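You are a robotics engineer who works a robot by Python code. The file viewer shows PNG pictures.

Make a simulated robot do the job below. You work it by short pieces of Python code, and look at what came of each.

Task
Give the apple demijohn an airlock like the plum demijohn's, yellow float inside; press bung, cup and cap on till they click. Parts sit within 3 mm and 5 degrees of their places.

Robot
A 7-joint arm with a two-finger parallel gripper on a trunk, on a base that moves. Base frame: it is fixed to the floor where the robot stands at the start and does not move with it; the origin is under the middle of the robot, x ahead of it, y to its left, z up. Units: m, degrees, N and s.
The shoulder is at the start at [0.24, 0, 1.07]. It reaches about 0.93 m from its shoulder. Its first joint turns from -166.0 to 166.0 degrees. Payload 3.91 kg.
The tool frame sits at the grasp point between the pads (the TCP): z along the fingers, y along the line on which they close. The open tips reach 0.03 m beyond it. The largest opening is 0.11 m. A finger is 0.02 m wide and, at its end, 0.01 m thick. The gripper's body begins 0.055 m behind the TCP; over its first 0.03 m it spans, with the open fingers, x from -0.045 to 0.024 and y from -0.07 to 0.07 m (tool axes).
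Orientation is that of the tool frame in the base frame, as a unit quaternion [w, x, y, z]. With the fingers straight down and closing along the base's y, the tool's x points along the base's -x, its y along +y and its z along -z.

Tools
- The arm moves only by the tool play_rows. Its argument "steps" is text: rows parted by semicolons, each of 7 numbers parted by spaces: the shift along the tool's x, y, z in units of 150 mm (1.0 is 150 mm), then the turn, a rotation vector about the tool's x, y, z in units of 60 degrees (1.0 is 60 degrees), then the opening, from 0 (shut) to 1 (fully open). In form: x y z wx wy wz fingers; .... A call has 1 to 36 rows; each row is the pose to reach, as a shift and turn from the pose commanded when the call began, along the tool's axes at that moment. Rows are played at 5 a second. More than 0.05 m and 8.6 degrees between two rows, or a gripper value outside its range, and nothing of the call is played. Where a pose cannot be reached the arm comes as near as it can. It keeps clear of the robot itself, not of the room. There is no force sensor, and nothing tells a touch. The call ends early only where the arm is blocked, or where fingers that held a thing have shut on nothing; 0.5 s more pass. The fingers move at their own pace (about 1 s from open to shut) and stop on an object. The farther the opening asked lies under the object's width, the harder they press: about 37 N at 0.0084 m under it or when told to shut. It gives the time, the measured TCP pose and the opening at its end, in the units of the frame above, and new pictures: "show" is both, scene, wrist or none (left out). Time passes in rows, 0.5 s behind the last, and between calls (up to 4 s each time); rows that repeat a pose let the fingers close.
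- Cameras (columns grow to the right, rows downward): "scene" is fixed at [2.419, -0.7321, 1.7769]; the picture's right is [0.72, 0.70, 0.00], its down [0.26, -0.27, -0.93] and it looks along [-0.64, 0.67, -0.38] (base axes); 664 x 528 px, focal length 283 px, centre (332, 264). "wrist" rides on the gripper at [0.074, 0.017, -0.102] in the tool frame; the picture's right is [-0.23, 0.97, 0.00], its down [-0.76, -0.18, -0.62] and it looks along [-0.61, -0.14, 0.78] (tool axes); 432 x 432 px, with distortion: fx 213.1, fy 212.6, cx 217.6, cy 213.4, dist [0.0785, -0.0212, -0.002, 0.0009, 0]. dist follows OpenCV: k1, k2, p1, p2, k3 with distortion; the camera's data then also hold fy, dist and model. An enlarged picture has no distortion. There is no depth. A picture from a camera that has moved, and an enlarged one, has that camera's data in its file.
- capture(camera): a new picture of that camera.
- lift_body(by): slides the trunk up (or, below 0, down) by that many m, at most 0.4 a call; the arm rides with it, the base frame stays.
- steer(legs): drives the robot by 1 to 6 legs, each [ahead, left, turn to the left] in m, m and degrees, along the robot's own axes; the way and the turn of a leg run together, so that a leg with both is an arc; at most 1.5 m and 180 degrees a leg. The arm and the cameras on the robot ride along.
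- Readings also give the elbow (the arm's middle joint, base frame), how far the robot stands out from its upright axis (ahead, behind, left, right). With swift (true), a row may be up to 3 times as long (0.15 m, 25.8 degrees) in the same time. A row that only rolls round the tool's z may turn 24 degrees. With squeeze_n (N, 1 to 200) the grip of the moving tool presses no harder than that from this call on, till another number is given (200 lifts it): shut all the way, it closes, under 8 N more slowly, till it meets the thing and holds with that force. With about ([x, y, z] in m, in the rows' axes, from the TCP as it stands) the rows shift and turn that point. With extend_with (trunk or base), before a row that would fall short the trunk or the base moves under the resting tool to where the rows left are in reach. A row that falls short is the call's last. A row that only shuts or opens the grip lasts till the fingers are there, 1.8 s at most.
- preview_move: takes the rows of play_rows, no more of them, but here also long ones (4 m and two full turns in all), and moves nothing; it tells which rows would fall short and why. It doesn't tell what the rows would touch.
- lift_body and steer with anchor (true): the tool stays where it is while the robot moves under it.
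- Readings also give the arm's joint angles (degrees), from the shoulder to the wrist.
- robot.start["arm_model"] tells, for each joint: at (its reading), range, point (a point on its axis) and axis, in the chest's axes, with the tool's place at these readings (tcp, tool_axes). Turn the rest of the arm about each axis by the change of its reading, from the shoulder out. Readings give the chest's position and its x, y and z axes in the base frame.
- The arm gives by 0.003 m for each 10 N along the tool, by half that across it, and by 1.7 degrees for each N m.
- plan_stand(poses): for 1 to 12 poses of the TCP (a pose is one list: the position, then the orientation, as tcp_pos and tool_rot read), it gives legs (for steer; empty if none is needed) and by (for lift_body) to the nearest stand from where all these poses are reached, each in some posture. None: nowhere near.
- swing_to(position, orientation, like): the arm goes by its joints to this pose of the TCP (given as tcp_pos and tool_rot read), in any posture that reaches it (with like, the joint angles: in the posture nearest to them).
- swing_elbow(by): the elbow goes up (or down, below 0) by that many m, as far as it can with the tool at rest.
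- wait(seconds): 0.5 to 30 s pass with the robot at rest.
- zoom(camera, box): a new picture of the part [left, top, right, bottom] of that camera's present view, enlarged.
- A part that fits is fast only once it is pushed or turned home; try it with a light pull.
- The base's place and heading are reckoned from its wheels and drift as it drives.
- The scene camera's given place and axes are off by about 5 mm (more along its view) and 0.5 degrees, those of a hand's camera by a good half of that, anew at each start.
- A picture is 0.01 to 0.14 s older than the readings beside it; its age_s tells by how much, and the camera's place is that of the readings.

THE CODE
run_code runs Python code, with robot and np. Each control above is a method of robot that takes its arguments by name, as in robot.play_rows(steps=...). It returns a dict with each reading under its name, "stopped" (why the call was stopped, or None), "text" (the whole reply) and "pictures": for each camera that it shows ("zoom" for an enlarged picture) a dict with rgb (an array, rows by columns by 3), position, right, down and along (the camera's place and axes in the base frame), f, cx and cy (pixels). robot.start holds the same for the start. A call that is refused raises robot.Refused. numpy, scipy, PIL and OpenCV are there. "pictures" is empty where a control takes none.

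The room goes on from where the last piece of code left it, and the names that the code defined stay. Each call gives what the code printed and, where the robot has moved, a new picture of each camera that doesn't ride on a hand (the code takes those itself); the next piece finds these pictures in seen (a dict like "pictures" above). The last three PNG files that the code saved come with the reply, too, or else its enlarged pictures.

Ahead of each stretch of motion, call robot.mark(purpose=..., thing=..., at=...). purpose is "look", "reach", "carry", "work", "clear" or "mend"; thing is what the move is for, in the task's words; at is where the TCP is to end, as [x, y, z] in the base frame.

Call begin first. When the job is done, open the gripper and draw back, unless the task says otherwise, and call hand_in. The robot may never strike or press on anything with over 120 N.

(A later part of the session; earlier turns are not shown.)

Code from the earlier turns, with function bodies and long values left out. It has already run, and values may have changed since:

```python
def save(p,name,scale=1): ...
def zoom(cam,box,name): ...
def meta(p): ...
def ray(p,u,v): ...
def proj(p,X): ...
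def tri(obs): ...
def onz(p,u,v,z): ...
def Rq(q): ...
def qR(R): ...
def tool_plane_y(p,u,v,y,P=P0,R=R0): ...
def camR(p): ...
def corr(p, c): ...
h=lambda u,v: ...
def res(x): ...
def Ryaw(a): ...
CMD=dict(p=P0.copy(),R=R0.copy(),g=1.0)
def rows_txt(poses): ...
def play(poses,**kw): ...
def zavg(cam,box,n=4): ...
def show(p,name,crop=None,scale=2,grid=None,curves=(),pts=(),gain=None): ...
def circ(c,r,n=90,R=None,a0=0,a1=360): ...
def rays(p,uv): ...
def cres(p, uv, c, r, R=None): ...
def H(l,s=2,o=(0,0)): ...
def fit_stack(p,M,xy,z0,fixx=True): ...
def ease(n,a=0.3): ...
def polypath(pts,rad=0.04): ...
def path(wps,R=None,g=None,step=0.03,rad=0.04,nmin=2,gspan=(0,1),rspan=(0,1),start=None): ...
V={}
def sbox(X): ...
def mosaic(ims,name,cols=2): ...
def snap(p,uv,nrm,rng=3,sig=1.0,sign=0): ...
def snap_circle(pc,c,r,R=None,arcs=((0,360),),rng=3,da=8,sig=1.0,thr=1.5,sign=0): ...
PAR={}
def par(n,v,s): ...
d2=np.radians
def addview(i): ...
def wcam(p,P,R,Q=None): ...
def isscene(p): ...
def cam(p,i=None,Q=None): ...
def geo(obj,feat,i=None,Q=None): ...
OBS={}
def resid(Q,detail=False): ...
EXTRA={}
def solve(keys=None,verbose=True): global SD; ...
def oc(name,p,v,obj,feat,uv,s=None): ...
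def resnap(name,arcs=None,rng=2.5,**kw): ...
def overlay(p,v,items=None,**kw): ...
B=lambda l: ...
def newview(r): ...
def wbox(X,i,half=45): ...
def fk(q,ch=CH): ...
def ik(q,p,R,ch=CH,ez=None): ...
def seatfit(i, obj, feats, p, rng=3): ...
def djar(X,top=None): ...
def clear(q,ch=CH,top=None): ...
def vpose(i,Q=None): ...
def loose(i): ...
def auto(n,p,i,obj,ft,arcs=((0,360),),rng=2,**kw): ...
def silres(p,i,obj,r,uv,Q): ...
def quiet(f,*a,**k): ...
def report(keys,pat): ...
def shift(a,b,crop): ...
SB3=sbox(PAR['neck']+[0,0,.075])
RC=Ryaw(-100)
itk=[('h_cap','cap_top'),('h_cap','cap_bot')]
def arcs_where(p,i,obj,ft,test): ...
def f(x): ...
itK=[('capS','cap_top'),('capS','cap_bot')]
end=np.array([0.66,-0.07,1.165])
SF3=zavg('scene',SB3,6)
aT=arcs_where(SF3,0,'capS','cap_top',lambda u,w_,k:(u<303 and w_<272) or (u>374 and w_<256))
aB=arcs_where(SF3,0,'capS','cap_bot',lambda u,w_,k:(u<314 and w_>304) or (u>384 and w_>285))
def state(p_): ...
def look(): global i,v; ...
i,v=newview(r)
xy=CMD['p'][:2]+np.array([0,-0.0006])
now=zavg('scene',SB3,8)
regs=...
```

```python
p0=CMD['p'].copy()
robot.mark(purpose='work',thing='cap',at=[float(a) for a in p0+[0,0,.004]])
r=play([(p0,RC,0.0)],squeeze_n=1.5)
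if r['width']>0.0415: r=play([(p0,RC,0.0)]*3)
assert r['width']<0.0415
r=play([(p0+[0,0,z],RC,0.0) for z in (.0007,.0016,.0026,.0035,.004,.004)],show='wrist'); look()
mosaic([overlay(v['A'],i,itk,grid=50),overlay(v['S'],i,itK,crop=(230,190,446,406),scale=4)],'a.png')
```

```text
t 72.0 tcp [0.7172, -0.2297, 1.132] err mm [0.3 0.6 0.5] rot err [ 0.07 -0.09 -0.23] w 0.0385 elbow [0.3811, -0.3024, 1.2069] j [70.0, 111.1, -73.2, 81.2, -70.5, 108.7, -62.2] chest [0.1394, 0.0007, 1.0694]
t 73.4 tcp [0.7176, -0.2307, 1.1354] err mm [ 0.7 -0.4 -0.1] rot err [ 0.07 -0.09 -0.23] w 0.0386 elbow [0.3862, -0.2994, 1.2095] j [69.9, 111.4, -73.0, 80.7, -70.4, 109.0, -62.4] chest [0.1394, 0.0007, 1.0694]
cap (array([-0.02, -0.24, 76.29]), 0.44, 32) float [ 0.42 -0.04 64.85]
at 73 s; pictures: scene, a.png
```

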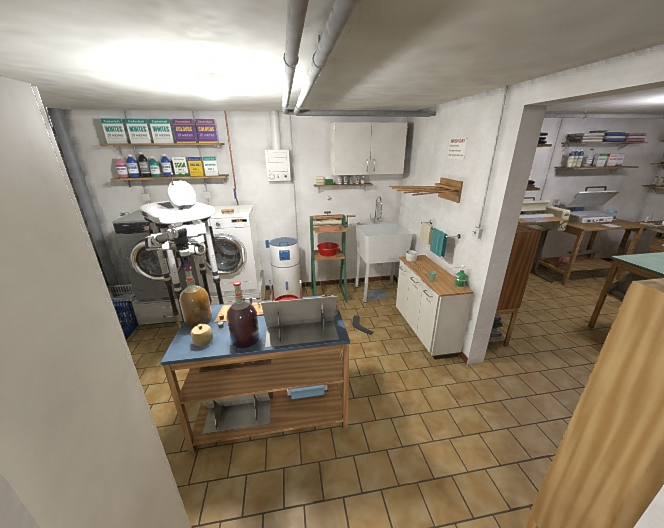

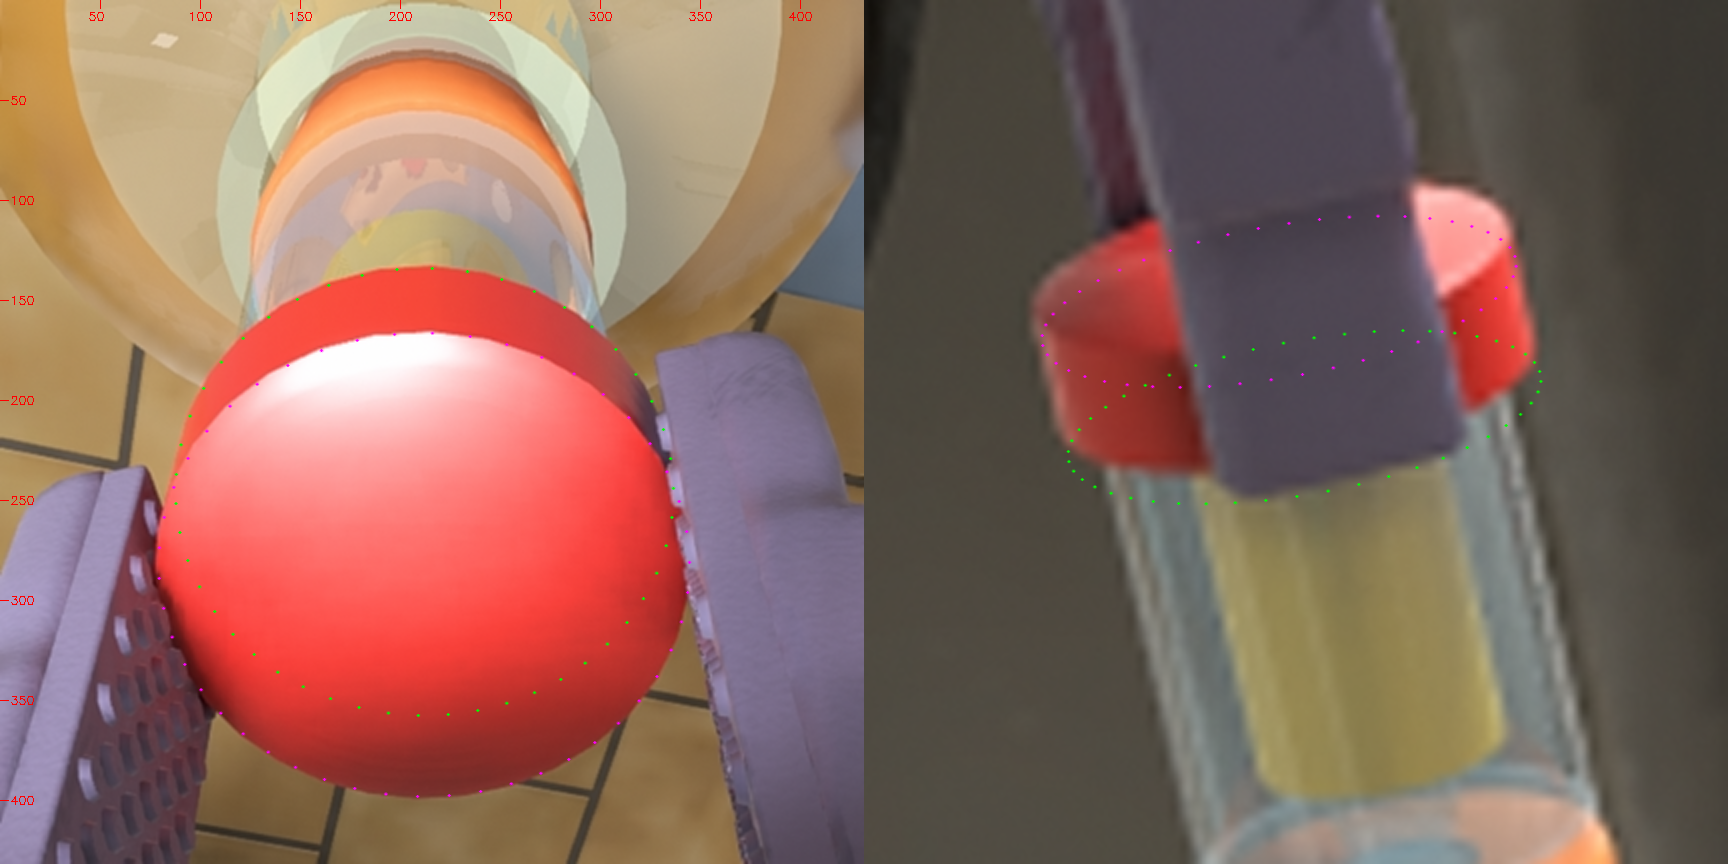

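```python
robot.mark(purpose='mend',thing='cap',at=[float(xy[0]),float(xy[1]),1.1315])
xy=xy+np.array([0,0.0002])
r=play([(np.r_[xy,z],RC,0.0) for z in (1.138,1.143,1.150,1.157,1.160,1.157,1.151,1.146,1.142,1.139,1.136,1.134,1.1325,1.1315,1.1315)],show='wrist'); look()
mosaic([overlay(v['A'],i,itk,grid=50),overlay(v['S'],i,itK,crop=(230,190,446,406),scale=4)],'a.png')
```

```text
t 76.5 tcp [0.7168, -0.2299, 1.1326] err mm [-0.1  0.2  1.1] rot err [ 0.07 -0.09 -0.23] w 0.0386 elbow [0.3841, -0.2999, 1.2094] j [69.9, 111.2, -73.1, 81.0, -70.5, 108.9, -62.3] chest [0.1393, 0.0008, 1.0695]
cap (array([-0.02, -0.12, 73.96]), 0.47, 32) float [ 0.42 -0.02 64.86]
at 77 s; pictures: scene, a.png
```

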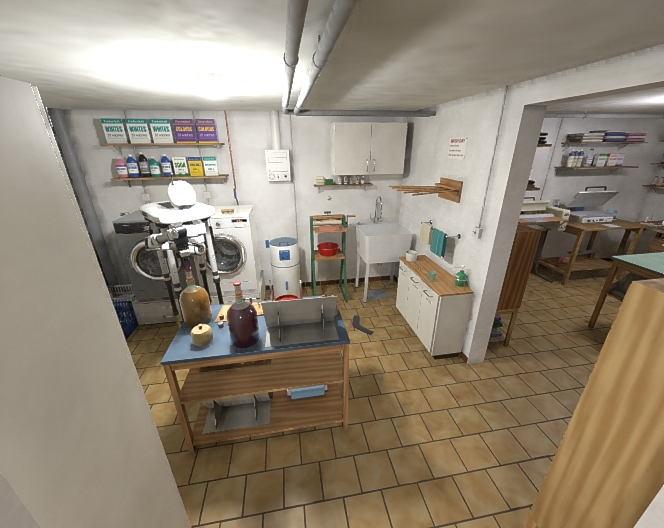

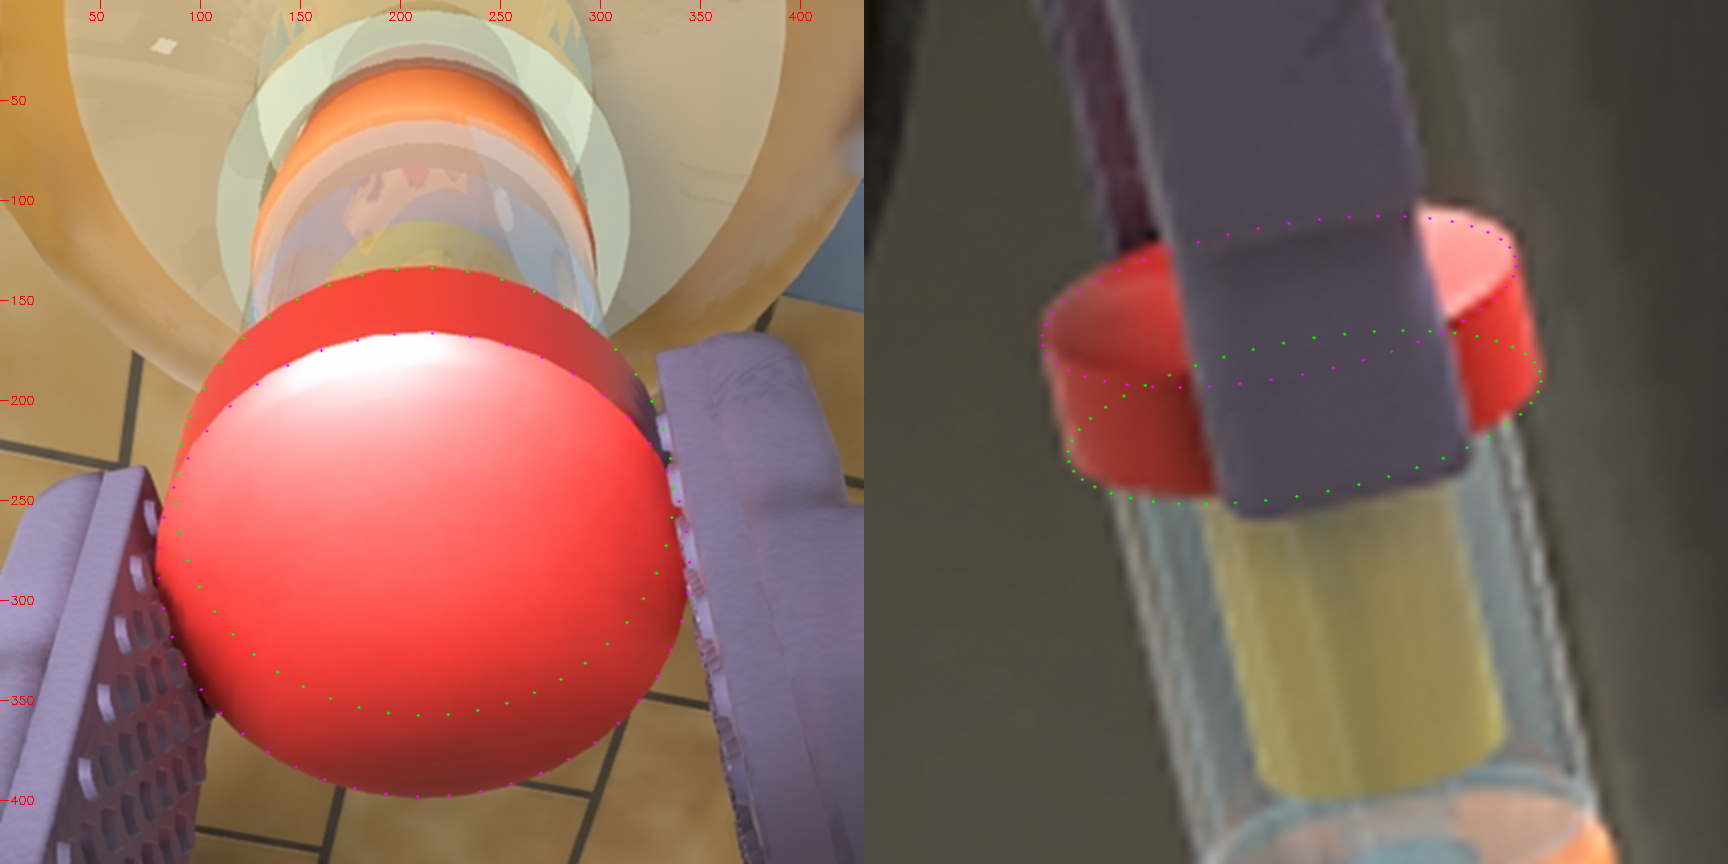

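```python
def inhand(a,b):
    return shift(a['A'],b['A'],(150,160,290,185))[0].tolist(),shift(a['A'],b['A'],(160,380,270,410))[0].tolist()
print('in-hand shift so far',inhand(V[27],V[28]),inhand(V[28],V[29]))
r=play([(np.r_[xy,z],RC,0.0) for z in (1.1305,1.129,1.1275,1.126,1.125,1.125)],show='wrist'); look()
print('in-hand shift',inhand(V[i-1],v))
mosaic([overlay(v['A'],i,itk,grid=50),overlay(v['S'],i,itK,crop=(230,190,446,406),scale=4)],'a.png')
```

```text
in-hand shift so far ([0.09, -0.13], [-0.04, -0.09]) ([0.02, 0.02], [0.26, 0.24])
t 77.9 tcp [0.7162, -0.2311, 1.1268] err mm [-0.7 -1.   1.8] rot err [ 0.07 -0.09 -0.23] w 0.0386 elbow [0.3838, -0.3009, 1.2043] j [70.3, 110.6, -73.3, 81.8, -70.8, 108.3, -62.1] chest [0.1392, 0.0008, 1.0694]
cap (array([-0.02, -0.65, 74.06]), 0.48, 32) float [ 0.42 -0.03 64.86]
Traceback (most recent call last):
  File "code52", line 6, in <module>
    print('in-hand shift',inhand(V[i-1],v))
                          ~~~~~~^^^^^^^^^^
  File "code52", line 3, in inhand
    return shift(a['A'],b['A'],(150,160,290,185))[0].tolist(),shift(a['A'],b['A'],(160,380,270,410))[0].tolist()
           ~~~~~^^^^^^^^^^^^^^^^^^^^^^^^^^^^^^^^^
  File "code25", line 6, in shift
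    return np.round([k[1]-12+f(*m[k[0],k[1]-1:k[1]+2]),k[0]-12+f(*m[k[0]-1:k[0]+2,k[1]])],2),round(float(m.max()),3)
                                                               ~^^^^^^^^^^^^^^^^^^^^^^^^
TypeError: shift.<locals>.<lambda>() missing 1 required positional argument: 'r_'
at 78 s; pictures: scene, 402_zoom.png, 403_zoom.png, 404_zoom.png
```

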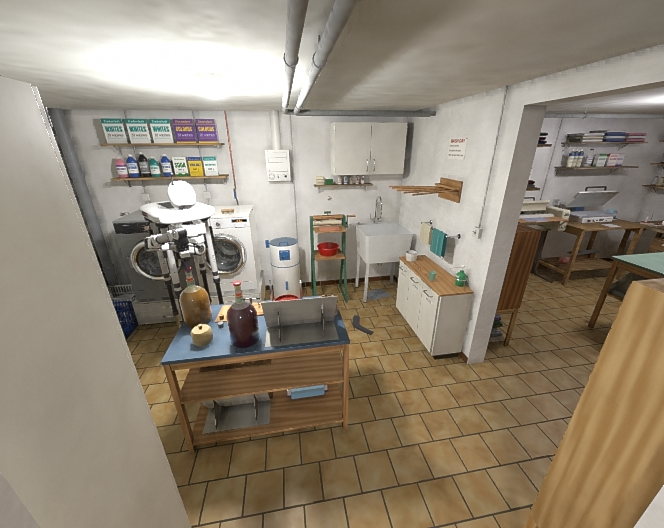

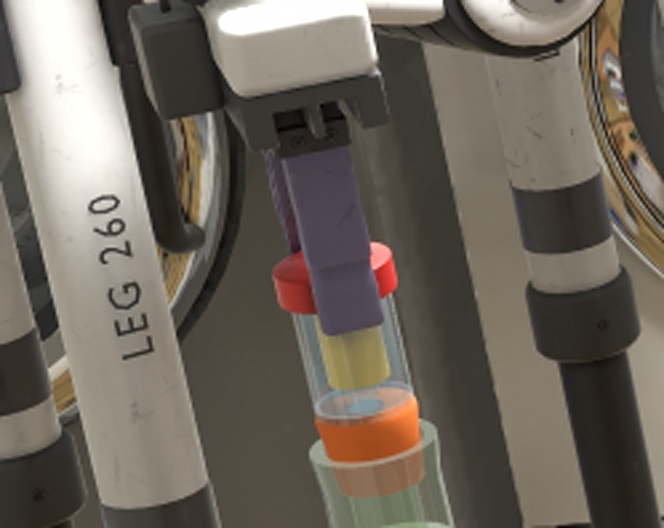

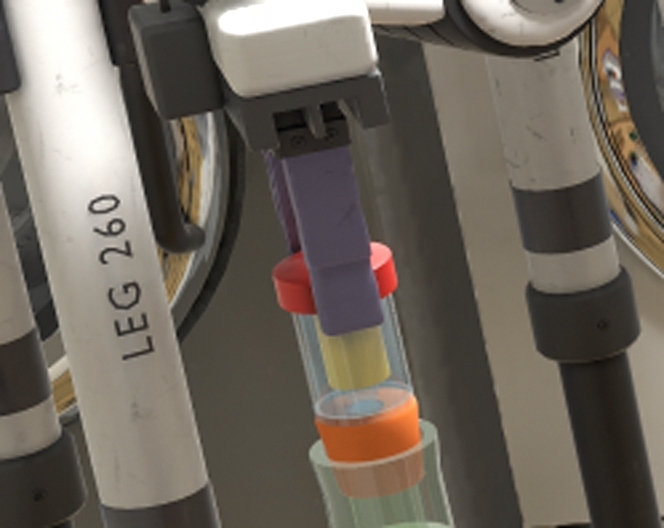

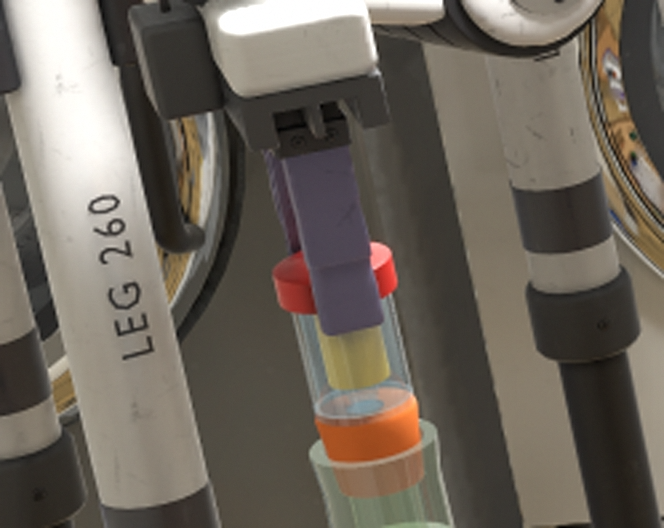

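```python
p0=CMD['p'].copy()
robot.mark(purpose='work',thing='cap',at=[float(xy[0]),float(xy[1]),1.1422])
ps=[(p0,RC,0.45)]+[(np.r_[xy,z],RC,0.45) for z in (1.130,1.141,1.149,1.151)]+[(np.r_[xy,1.151],RC,0.12)]
ps+=[(np.r_[xy,z],RC,0.12) for z in (1.148,1.145,1.1425,1.140,1.1375,1.1355,1.134,1.134)]
r=play(ps,squeeze_n=200,show='wrist'); look()
mosaic([show(v['A'],None),overlay(v['S'],i,itK,crop=(230,190,446,406),scale=4)],'a.png')
```

```text
t 82.3 tcp [0.7161, -0.2292, 1.1449] err mm [-0.8  0.9 10.9] rot err [ 0.12 -0.5  -0.14] w 0.0135 elbow [0.3856, -0.2964, 1.2152] j [69.5, 112.0, -72.5, 79.8, -70.3, 109.5, -62.7] chest [0.1389, -0.0004, 1.0702]
cap (array([-0.02, -0.2 , 74.22]), 0.4, 32) float [ 0.42  0.1  64.92]
at 82 s; pictures: scene, a.png
```

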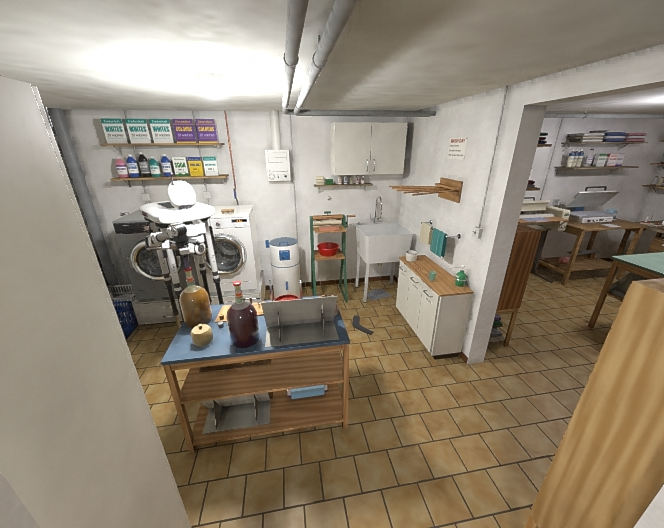

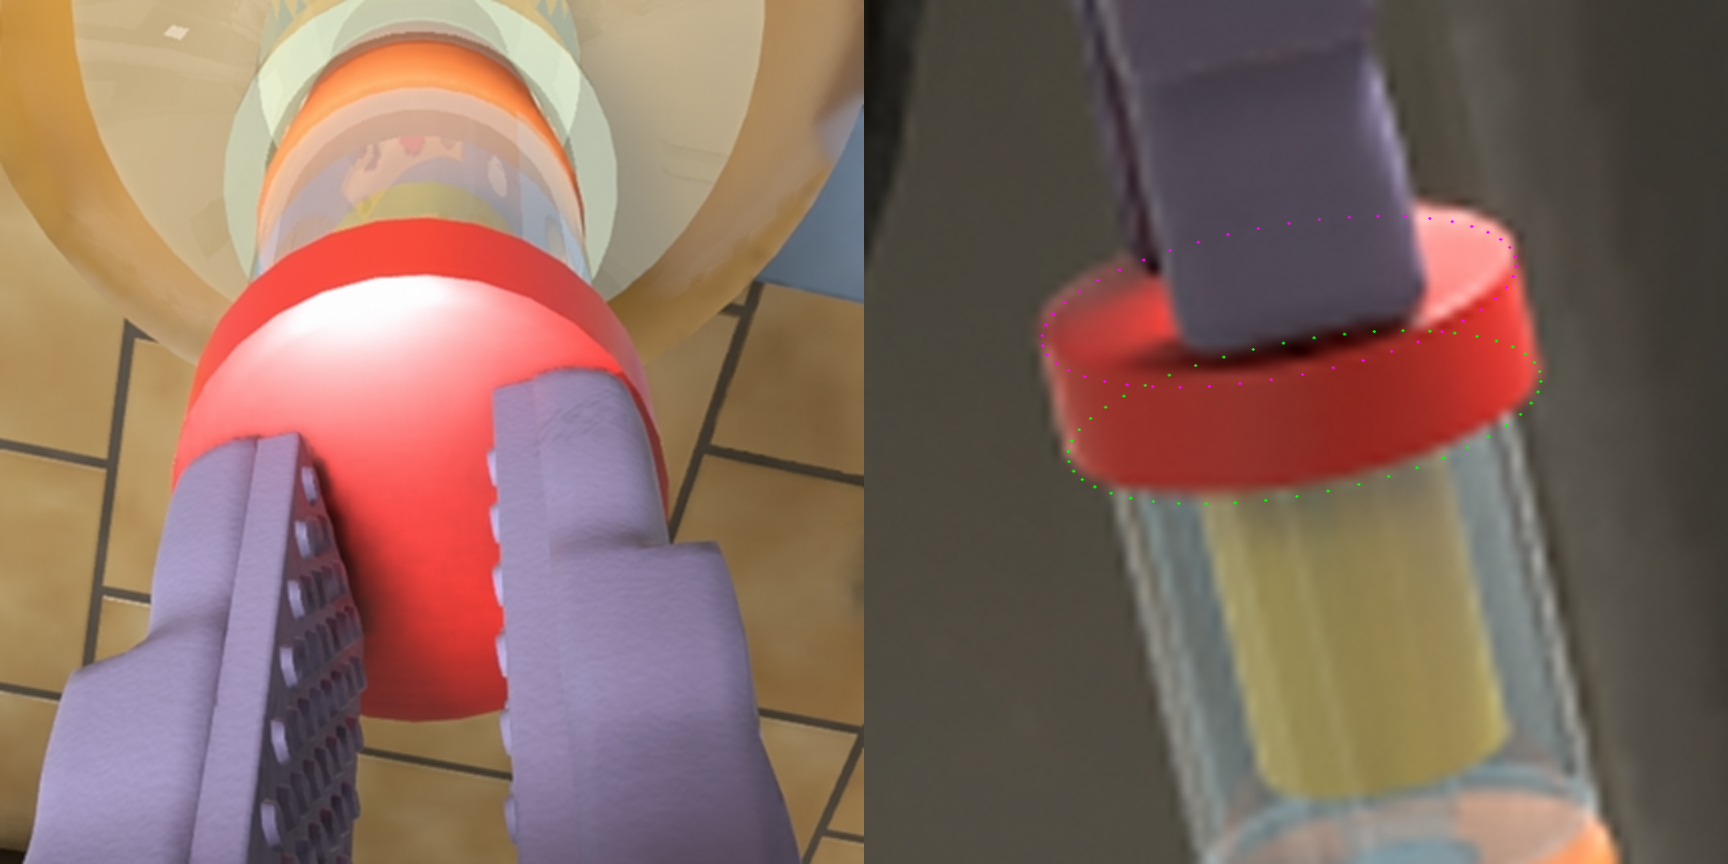

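```python
def capfit(i,top_w,bot_w,top_s,bot_s,z0):
    # pose of the cap and of the hand from one view's two pictures, the neck being the reference
    v=V[i]; keep=dict(OBS); keepE=dict(EXTRA); OBS.clear(); EXTRA.clear()
    vi='v%d'%i; par('capX',np.r_[PAR['cupS'][:2],PAR['neck'][2]+z0,0,0],[.002]*3+[d2(5)]*2)
    try:
        for rg in (7,3,1.5):
            auto('n',v['A'],i,'neck','neck_out',arcs=[(-5,40),(145,195)],rng=rg,sign=0)
            auto('n2',v['A'],i,'neck','neck_out',arcs=[(55,130)],rng=rg,sign=-1,thr=.8)
            auto('a',v['A'],i,'capX','cap_top',arcs=top_w,rng=rg+1); auto('b',v['A'],i,'capX','cap_bot',arcs=bot_w,rng=rg+1)
            auto('c',v['S'],i,'capX','cap_top',arcs=top_s,rng=min(rg,3)); auto('d',v['S'],i,'capX','cap_bot',arcs=bot_s,rng=min(rg,3))
            quiet(solve,[vi,'capX'])
        P,R=vpose(i); e=resid(PAR,True)
        print(i,'cap',np.round((PAR['capX'][:3]-PAR['neck'])*1e3,2),'tilt',np.round(np.degrees(PAR['capX'][3:]),2),'+-',np.round(np.degrees(SD['capX'][3:]),2),'hand-cmd',np.round((P-v['cmd']['p'])*1e3,2),'cap in hand',np.round(R.T@(PAR['capX'][:3]-P)*1e3,2),{k:round(float(np.sqrt(np.mean(e[k]**2))),2) for k in OBS})
        ims=[overlay(v['A'],i),overlay(v['S'],i,crop=(230,190,446,406),scale=4)]
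    finally:
        OBS.clear(); OBS.update(keep); EXTRA.update(keepE)
    return ims
ims=capfit(i,[(35,155),(250,290)],[(35,150)],[(-115,75)],[(-105,65)],.074); mosaic(ims,'a.png')
for k,z0 in [(18,.073),(19,.073),(20,.074),(21,.074),(22,.074),(23,.073),(24,.0743),(26,.073),(27,.073),(28,.0763),(29,.074),(30,.074)]:
    capfit(k,[(25,150),(215,320)],[(35,150)],aT,aB,z0)
```

```text
few points n2
few points n2
few points n2
31 cap [-0.22 -0.04 74.05] tilt [ 0.1  -0.38] +- [0.16 0.26] hand-cmd [-0.52  0.33 10.8 ] cap in hand [-0.41 -0.56 31.64] {'n': 0.26, 'a': 0.61, 'b': 0.19, 'c': 0.45, 'd': 0.4}
18 cap [-0.05  0.03 72.94] tilt [ 0.08 -0.14] +- [0.17 0.22] hand-cmd [-0.75 -0.43  8.91] cap in hand [ 0.09 -0.01 19.87] {'n': 0.26, 'n2': 0.28, 'a': 0.29, 'b': 0.27, 'c': 0.39, 'd': 0.57}
19 cap [ 0.14 -0.14 72.95] tilt [0.23 0.09] +- [0.17 0.23] hand-cmd [-0.47 -0.64 -1.71] cap in hand [ 0.1  -0.01 19.84] {'n': 0.29, 'n2': 0.27, 'a': 0.39, 'b': 0.25, 'c': 0.45, 'd': 0.57}
20 cap [ 0.47 -0.14 74.16] tilt [0.1  0.21] +- [0.16 0.22] hand-cmd [-0.2  -0.51 -0.36] cap in hand [ 0.08 -0.01 19.48] {'n': 0.29, 'n2': 0.3, 'a': 0.35, 'b': 0.27, 'c': 0.45, 'd': 0.62}
21 cap [ 0.5  -0.2  74.19] tilt [0.17 0.23] +- [0.17 0.22] hand-cmd [-0.18 -0.61 -1.38] cap in hand [ 0.09 -0.01 19.44] {'n': 0.34, 'n2': 0.19, 'a': 0.34, 'b': 0.26, 'c': 0.44, 'd': 0.59}
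22 cap [ 0.57  0.1  74.04] tilt [0.12 0.12] +- [0.17 0.23] hand-cmd [-0.16 -0.31  2.06] cap in hand [ 0.11  0.   19.42] {'n': 0.36, 'n2': 0.23, 'a': 0.34, 'b': 0.24, 'c': 0.53, 'd': 0.57}
23 cap [-0.17  0.03 72.82] tilt [-0.38 -0.85] +- [0.25 0.34] hand-cmd [-1.07 -0.3   9.82] cap in hand [ 0.08  0.07 19.4 ] {'n': 0.24, 'n2': 0.26, 'a': 1.18, 'b': 1.95, 'c': 0.59, 'd': 0.38}
24 cap [ 0.04 -0.14 74.31] tilt [0.18 0.1 ] +- [0.17 0.22] hand-cmd [-0.68 -0.56 -0.1 ] cap in hand [ 0.11  0.   19.39] {'n': 0.24, 'n2': 0.23, 'a': 0.33, 'b': 0.25, 'c': 0.37, 'd': 0.47}
26 cap [ 0.27 -0.33 72.99] tilt [0.3  0.17] +- [0.17 0.23] hand-cmd [-0.42 -0.19 -0.02] cap in hand [ 0.11  0.   19.39] {'n': 0.34, 'n2': 0.25, 'a': 0.33, 'b': 0.24, 'c': 0.37, 'd': 0.52}
27 cap [ 0.24 -0.3  72.97] tilt [0.3  0.12] +- [0.17 0.23] hand-cmd [-0.35 -0.35  0.12] cap in hand [ 0.29 -0.11 19.55] {'n': 0.31, 'n2': 0.22, 'a': 0.54, 'b': 0.24, 'c': 0.36, 'd': 0.66}
28 cap [ 0.52 -0.25 76.52] tilt [ 0.22 -0.12] +- [0.17 0.22] hand-cmd [-0.16 -0.43 -0.65] cap in hand [ 0.44 -0.03 19.23] {'n': 0.33, 'n2': 0.19, 'a': 0.31, 'b': 0.26, 'c': 0.5, 'd': 0.59}
29 cap [ 0.36 -0.04 74.09] tilt [ 0.23 -0.19] +- [0.17 0.23] hand-cmd [-0.35 -0.44  0.87] cap in hand [ 0.46 -0.02 19.18] {'n': 0.44, 'n2': 0.14, 'a': 0.36, 'b': 0.26, 'c': 0.58, 'd': 0.61}
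30 cap [ 0.01 -0.51 74.07] tilt [0.35 0.08] +- [0.16 0.22] hand-cmd [-0.72 -0.89  1.07] cap in hand [ 0.47  0.02 12.9 ] {'n': 0.23, 'n2': 0.27, 'a': 0.27, 'b': 0.25, 'c': 0.44, 'd': 0.58}
at 82 s; pictures: a.png
```

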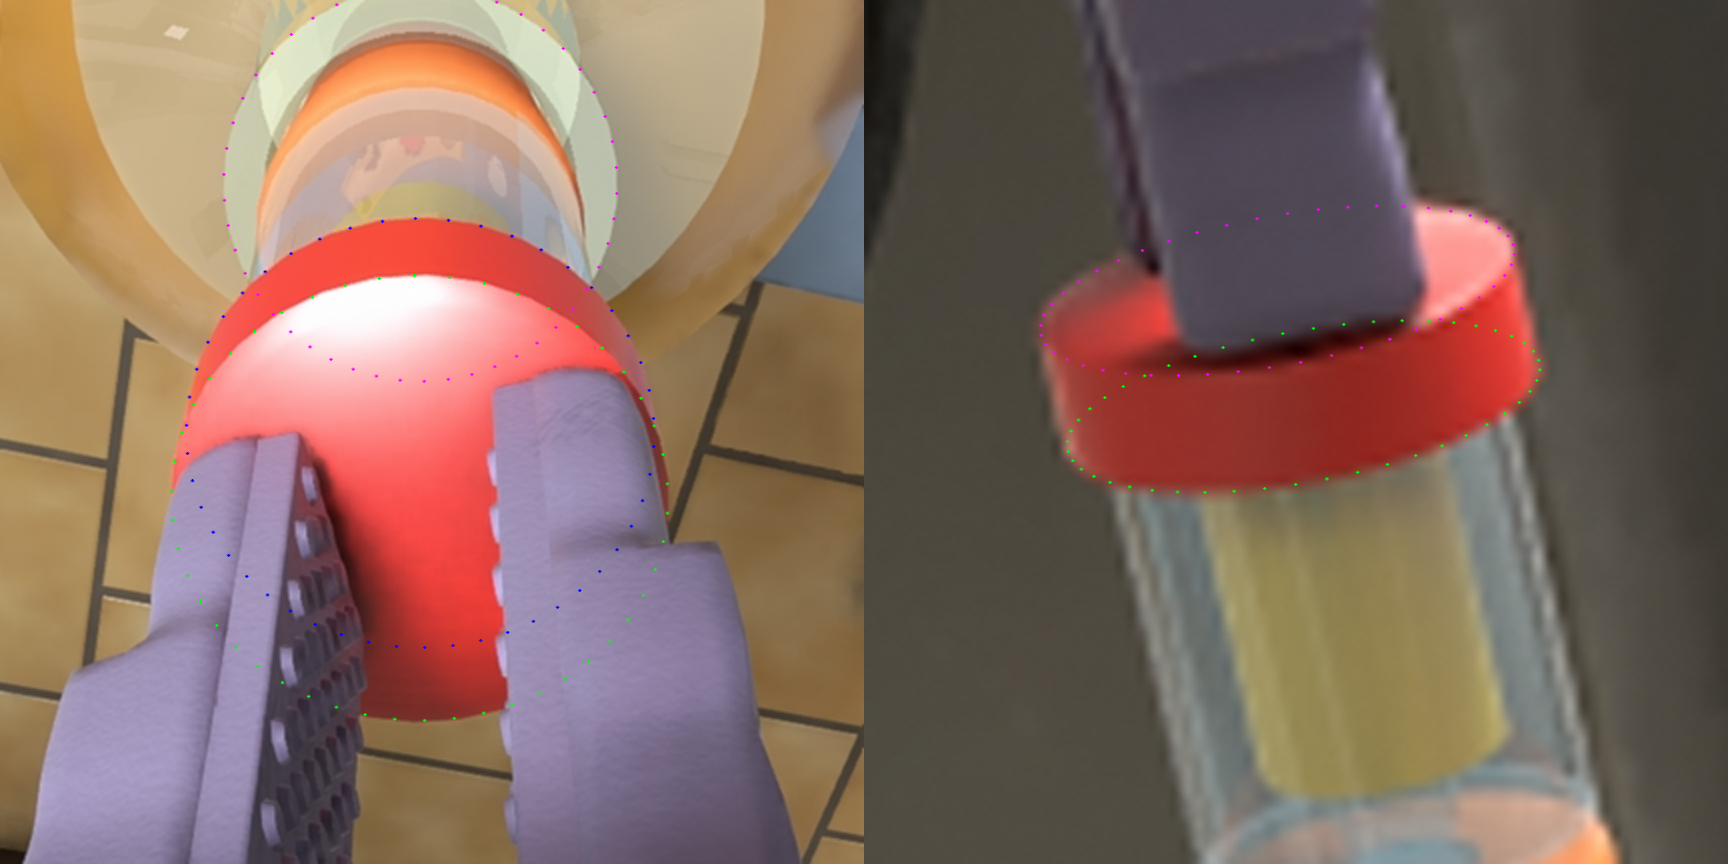

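```python
robot.mark(purpose='mend',thing='cap',at=[float(xy[0]),float(xy[1]),1.1437])
def fl(z0=.074): return capfit(i,[(35,155),(250,290)],[(35,150)],[(-115,75)],[(-105,65)],z0)
r=play([(np.r_[xy,z],RC,0.12) for z in (1.137,1.1395,1.1395)],show='wrist'); look(); ims=fl(); mosaic(ims,'a.png')
```

```text
t 83.0 tcp [0.7164, -0.2294, 1.145] err mm [-0.5  0.7  5.5] rot err [ 0.13 -0.34 -0.23] w 0.0135 elbow [0.3892, -0.2953, 1.2141] j [69.4, 112.1, -72.5, 79.5, -70.1, 109.8, -62.8] chest [0.1394, -0.0005, 1.0697]
cap (array([-0.02, -0.29, 74.15]), 0.45, 32) float [ 0.42  0.06 64.91]
few points n2
32 cap [-0.22 -0.1  73.95] tilt [ 0.18 -0.35] +- [0.16 0.24] hand-cmd [-0.47  0.15  5.09] cap in hand [-0.33 -0.52 31.53] {'n': 0.36, 'a': 0.51, 'b': 0.17, 'c': 0.41, 'd': 0.43, 'n2': 0.09}
at 83 s; pictures: scene, a.png
```

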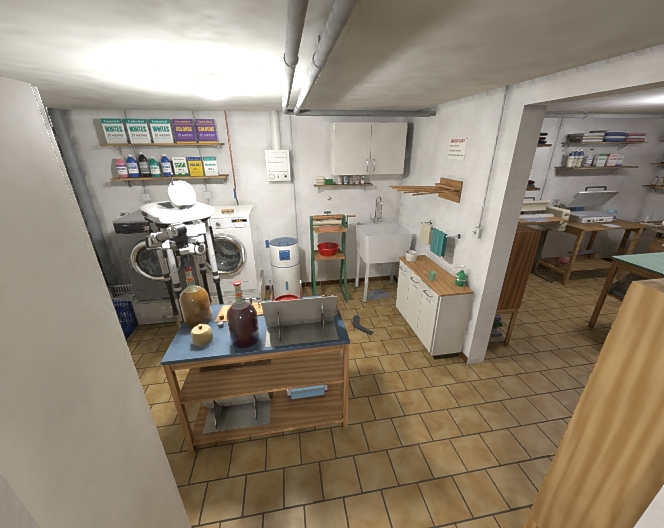

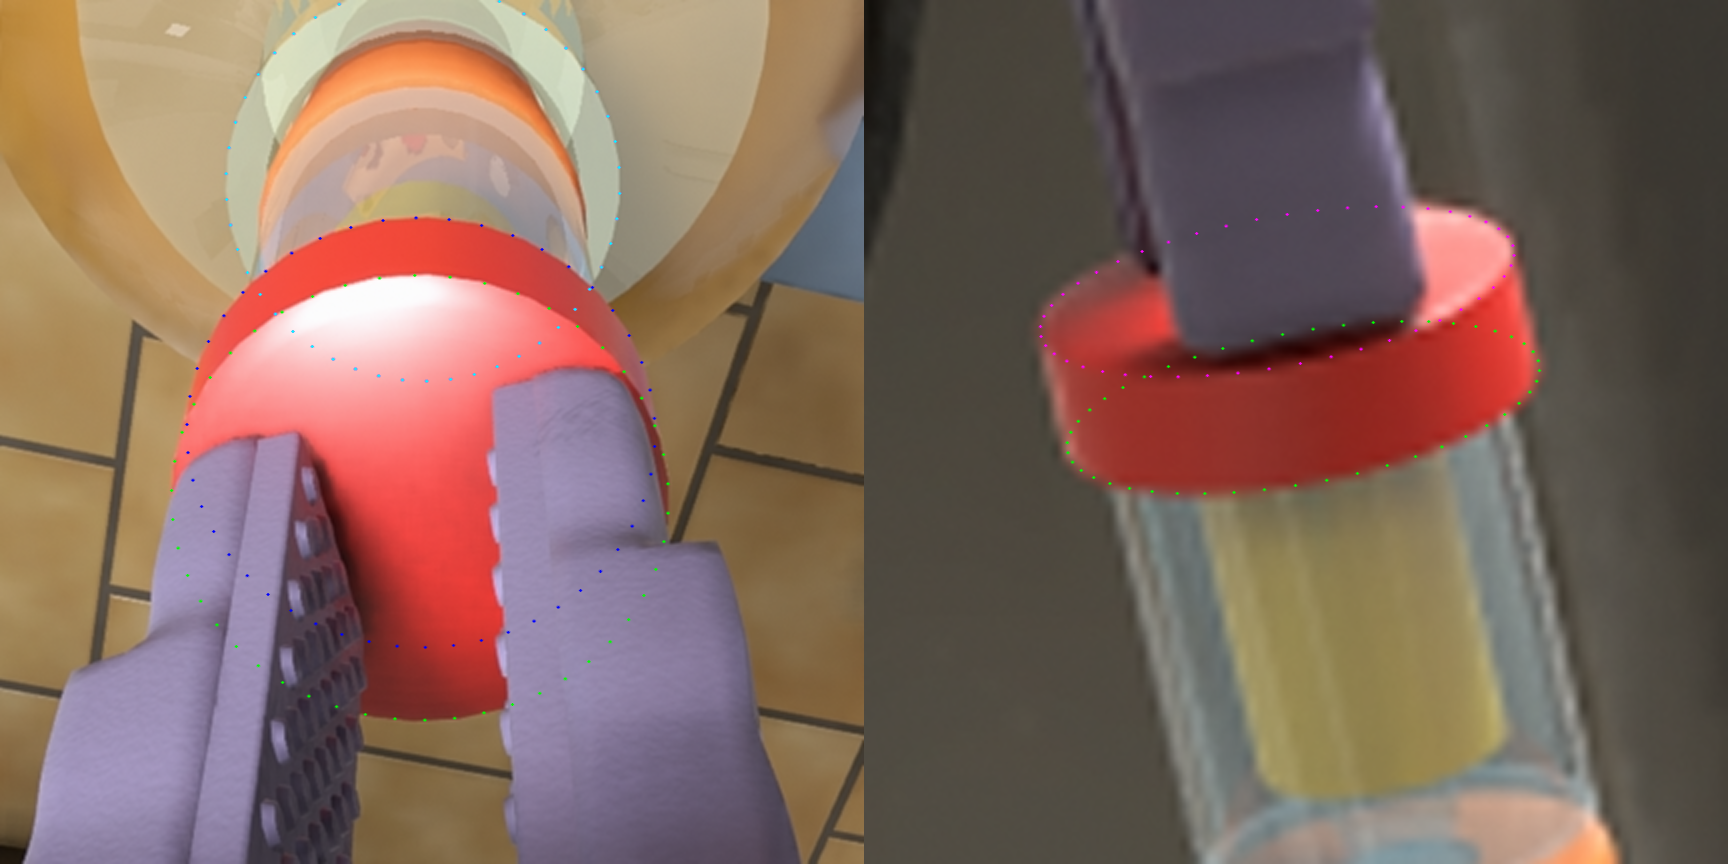

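```python
xy=np.array([0.7166,-0.2298])
ps=[(np.r_[CMD['p'][:2],1.144],RC,.12),(np.r_[xy,1.148],RC,.12),(np.r_[xy,1.148],RC,.41)]+[(np.r_[xy,z],RC,.41) for z in (1.144,1.137,1.133)]
r=play(ps)
p0=CMD['p'].copy()
r=play([(p0,RC,0.0)],squeeze_n=1.5,show='wrist')
assert r['width']<0.0395
def gl(z0=.074): return capfit(i,[(25,150),(215,320)],[(35,150)],aT,aB,z0)
look(); gl()
r=play([(p0+[0,0,z],RC,0.0) for z in (.0007,.0015,.0023,.003,.003)],show='wrist'); look(); mosaic(gl(.075),'a.png')
```

```text
t 85.0 tcp [0.716, -0.2306, 1.1323] err mm [-0.6 -0.8 -0.7] rot err [ 0.07 -0.09 -0.14] w 0.0455 elbow [0.3848, -0.304, 1.209] j [70.0, 111.1, -73.0, 81.1, -70.5, 108.9, -62.2] chest [0.1403, 0.0003, 1.0698]
t 86.7 tcp [0.7159, -0.2305, 1.1325] err mm [-0.7 -0.7 -0.5] rot err [ 0.24 -0.1  -0.14] w 0.0384 elbow [0.3848, -0.304, 1.209] j [70.0, 111.1, -73.0, 81.1, -70.5, 108.9, -62.2] chest [0.1403, 0.0003, 1.0698]
cap (array([-0.02, -0.22, 74.14]), 0.44, 32) float [ 0.42  0.1  64.81]
33 cap [ 0.06 -0.11 74.15] tilt [0.26 0.09] +- [0.17 0.22] hand-cmd [-0.32 -0.57 -0.77] cap in hand [ 0.19 -0.   18.98] {'n': 0.28, 'n2': 0.21, 'a': 0.27, 'b': 0.27, 'c': 0.46, 'd': 0.48}
t 87.9 tcp [0.7165, -0.2294, 1.1362] err mm [-0.1  0.4  0.2] rot err [ 0.07 -0.09 -0.14] w 0.0386 elbow [0.3857, -0.2986, 1.2129] j [69.8, 111.4, -72.8, 80.6, -70.4, 109.2, -62.3] chest [0.1403, 0.0003, 1.0698]
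cap (array([-0.02, -0.12, 73.65]), 0.8, 18) float [ 0.42  0.1  64.88]
34 cap [ 0.16 -0.07 77.86] tilt [0.19 0.08] +- [0.16 0.23] hand-cmd [-0.21 -0.5  -0.  ] cap in hand [ 0.18 -0.01 19.04] {'n': 0.34, 'n2': 0.06, 'a': 0.42, 'b': 0.28, 'c': 0.35, 'd': 0.54}
at 88 s; pictures: scene, a.png
```

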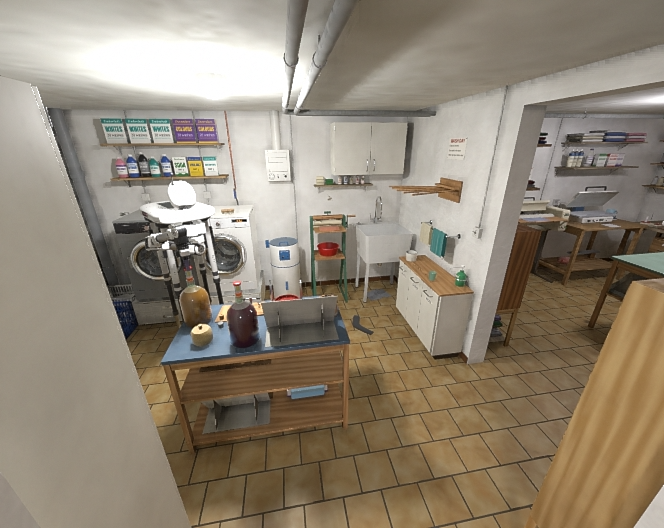

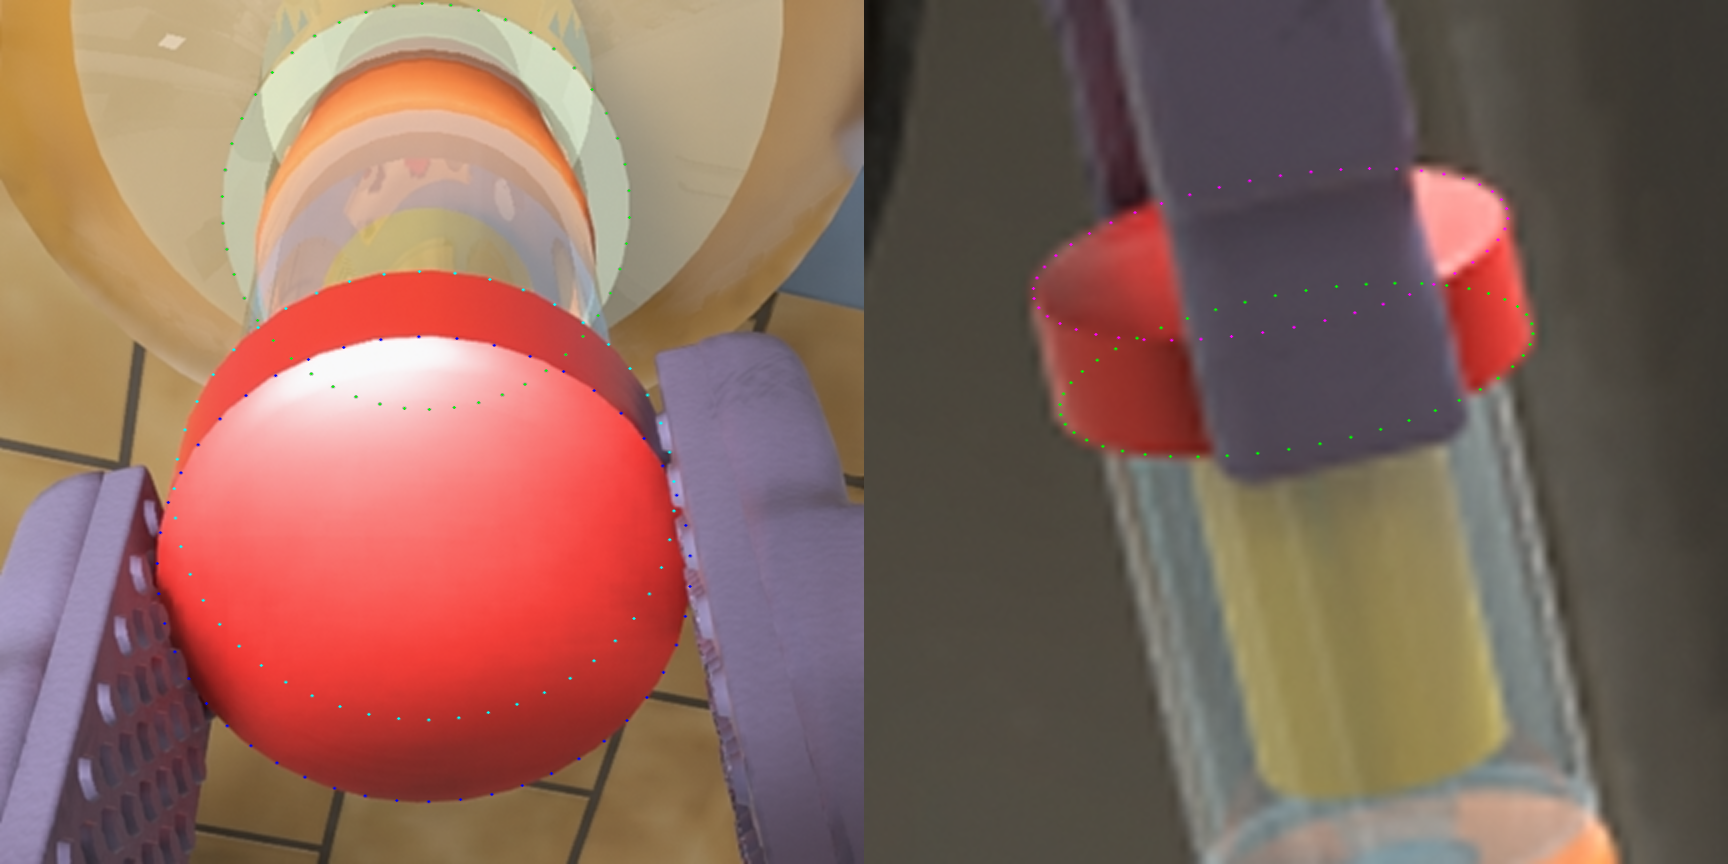

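```python
xy=np.array([0.7166,-0.2297])
robot.mark(purpose='mend',thing='cap',at=[float(xy[0]),float(xy[1]),1.1313])
r=play([(np.r_[xy,z],RC,0.0) for z in (1.138,1.143,1.150,1.157,1.161,1.161,1.157,1.151,1.146,1.141,1.137,1.134,1.1315,1.1295,1.1295)],squeeze_n=25,show='wrist'); quiet(look); gl()
for z in (1.128,1.1265,1.125,1.1235,1.122,1.1205):
    if PAR['capX'][2]-PAR['neck'][2]<.0734: break
    r=play([(np.r_[xy,z],RC,0.0)]*2,show='wrist'); quiet(look); ims=gl(.0735)
mosaic(gl(.0735),'a.png')
```

```text
t 91.0 tcp [0.7162, -0.2297, 1.1322] err mm [-0.4  0.   2.7] rot err [ 0.13 -0.34 -0.14] w 0.0382 elbow [0.385, -0.2996, 1.2086] j [70.0, 111.0, -72.9, 81.3, -70.7, 108.7, -62.1] chest [0.1399, 0.0004, 1.07]
35 cap [-0.01  0.24 73.92] tilt [ 0.18 -0.1 ] +- [0.17 0.23] hand-cmd [-0.46 -0.3   2.53] cap in hand [ 0.19 -0.01 19.01] {'n': 0.23, 'n2': 0.26, 'a': 0.28, 'b': 0.29, 'c': 0.5, 'd': 0.52}
t 91.5 tcp [0.716, -0.2297, 1.1321] err mm [-0.6  0.   4.1] rot err [ 0.13 -0.34 -0.14] w 0.0382 elbow [0.385, -0.2996, 1.2086] j [70.1, 111.0, -72.9, 81.4, -70.7, 108.7, -62.0] chest [0.1398, 0.0005, 1.0699]
36 cap [-0.15  0.28 73.87] tilt [ 0.18 -0.14] +- [0.17 0.23] hand-cmd [-0.61 -0.26  3.96] cap in hand [ 0.2  -0.01 18.99] {'n': 0.25, 'n2': 0.28, 'a': 0.3, 'b': 0.29, 'c': 0.5, 'd': 0.53}
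t 92.2 tcp [0.7165, -0.2295, 1.131] err mm [-0.1  0.2  4.5] rot err [ 0.13 -0.34 -0.14] w 0.0382 elbow [0.3839, -0.3002, 1.2096] j [70.1, 110.9, -72.9, 81.4, -70.8, 108.6, -62.1] chest [0.1394, 0.0004, 1.0713]
37 cap [-0.1  -0.06 72.9 ] tilt [ 0.17 -0.14] +- [0.17 0.23] hand-cmd [-0.56 -0.59  4.51] cap in hand [ 0.19 -0.01 19.01] {'n': 0.23, 'n2': 0.27, 'a': 0.32, 'b': 0.27, 'c': 0.37, 'd': 0.55}
37 cap [-0.1  -0.06 72.9 ] tilt [ 0.17 -0.14] +- [0.17 0.23] hand-cmd [-0.56 -0.59  4.51] cap in hand [ 0.19 -0.01 19.01] {'n': 0.23, 'n2': 0.27, 'a': 0.32, 'b': 0.27, 'c': 0.37, 'd': 0.55}
at 92 s; pictures: scene, a.png
```

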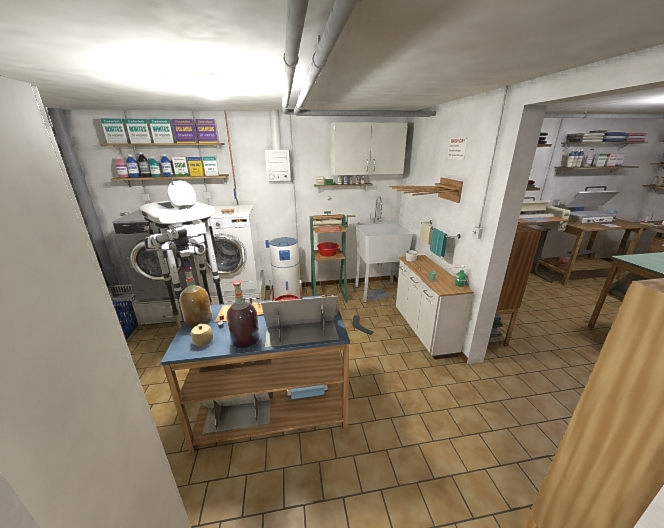

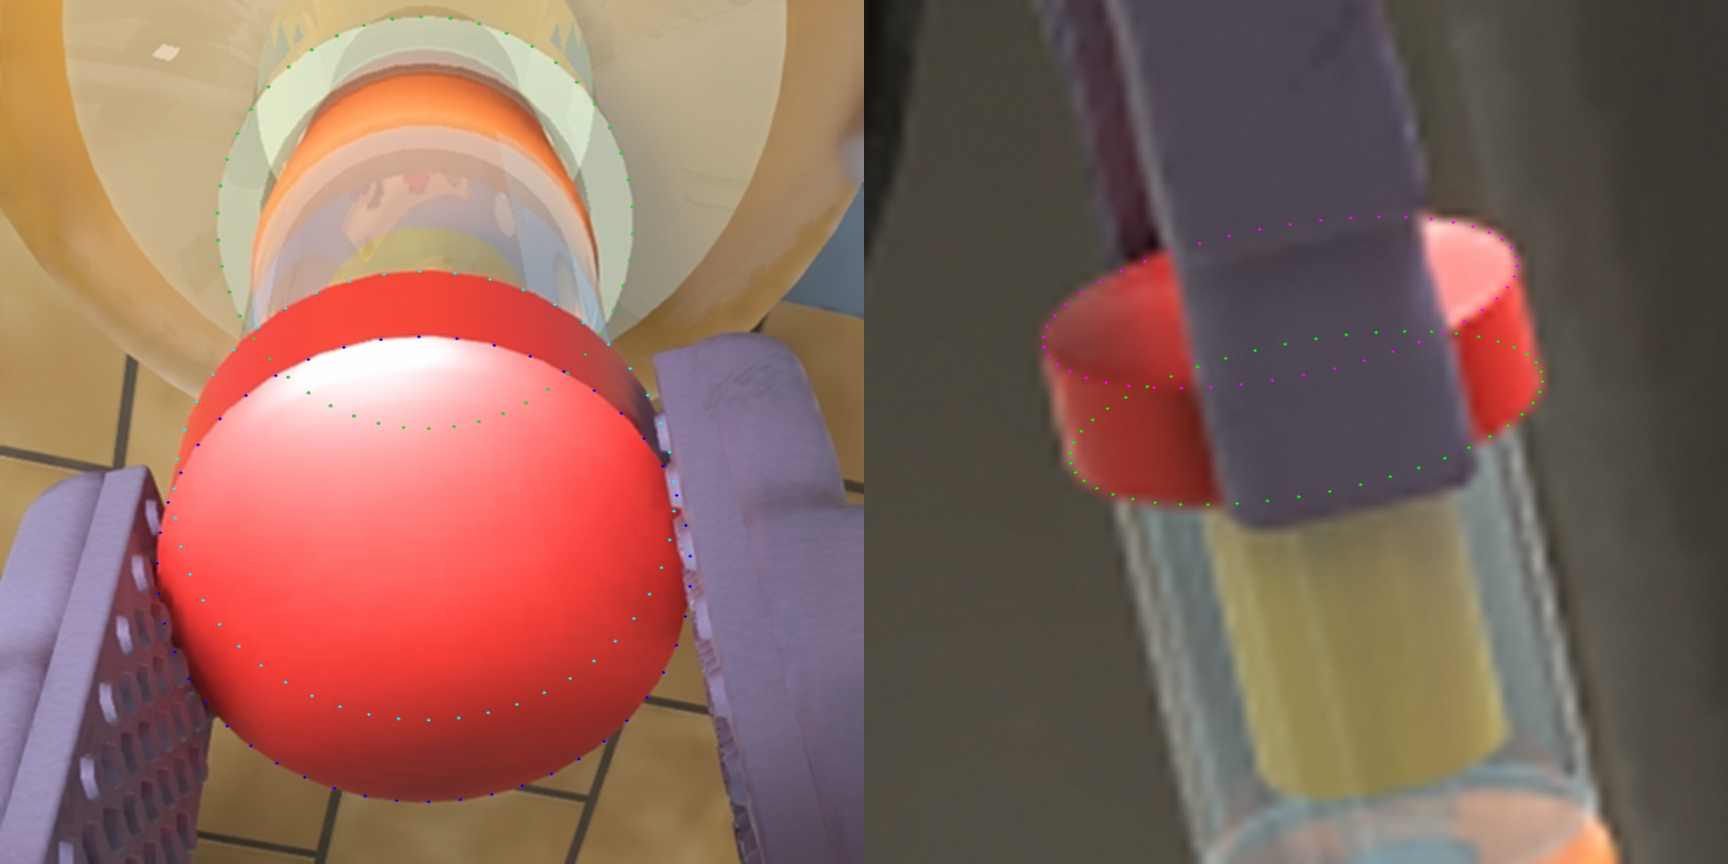

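```python
robot.mark(purpose='work',thing='cap',at=[float(xy[0]),float(xy[1]),1.131])
r=play([(np.r_[xy,z],RC,0.0) for z in (1.128,1.1293,1.1303,1.131,1.1315,1.1318,1.1318,1.1318)],show='wrist'); quiet(look); mosaic(gl(.0735),'a.png')
```

```text
t 93.9 tcp [0.7167, -0.2296, 1.1311] err mm [ 0.1  0.1 -0.7] rot err [ 0.15 -0.18 -0.14] w 0.0382 elbow [0.3839, -0.3002, 1.2096] j [70.1, 111.0, -72.9, 81.3, -70.6, 108.8, -62.1] chest [0.1396, 0.0013, 1.0709]
38 cap [ 0.01 -0.12 72.94] tilt [0.22 0.05] +- [0.17 0.23] hand-cmd [-0.38 -0.67 -0.75] cap in hand [ 0.19 -0.01 19.01] {'n': 0.26, 'n2': 0.23, 'a': 0.28, 'b': 0.28, 'c': 0.4, 'd': 0.57}
at 94 s; pictures: scene, a.png
```

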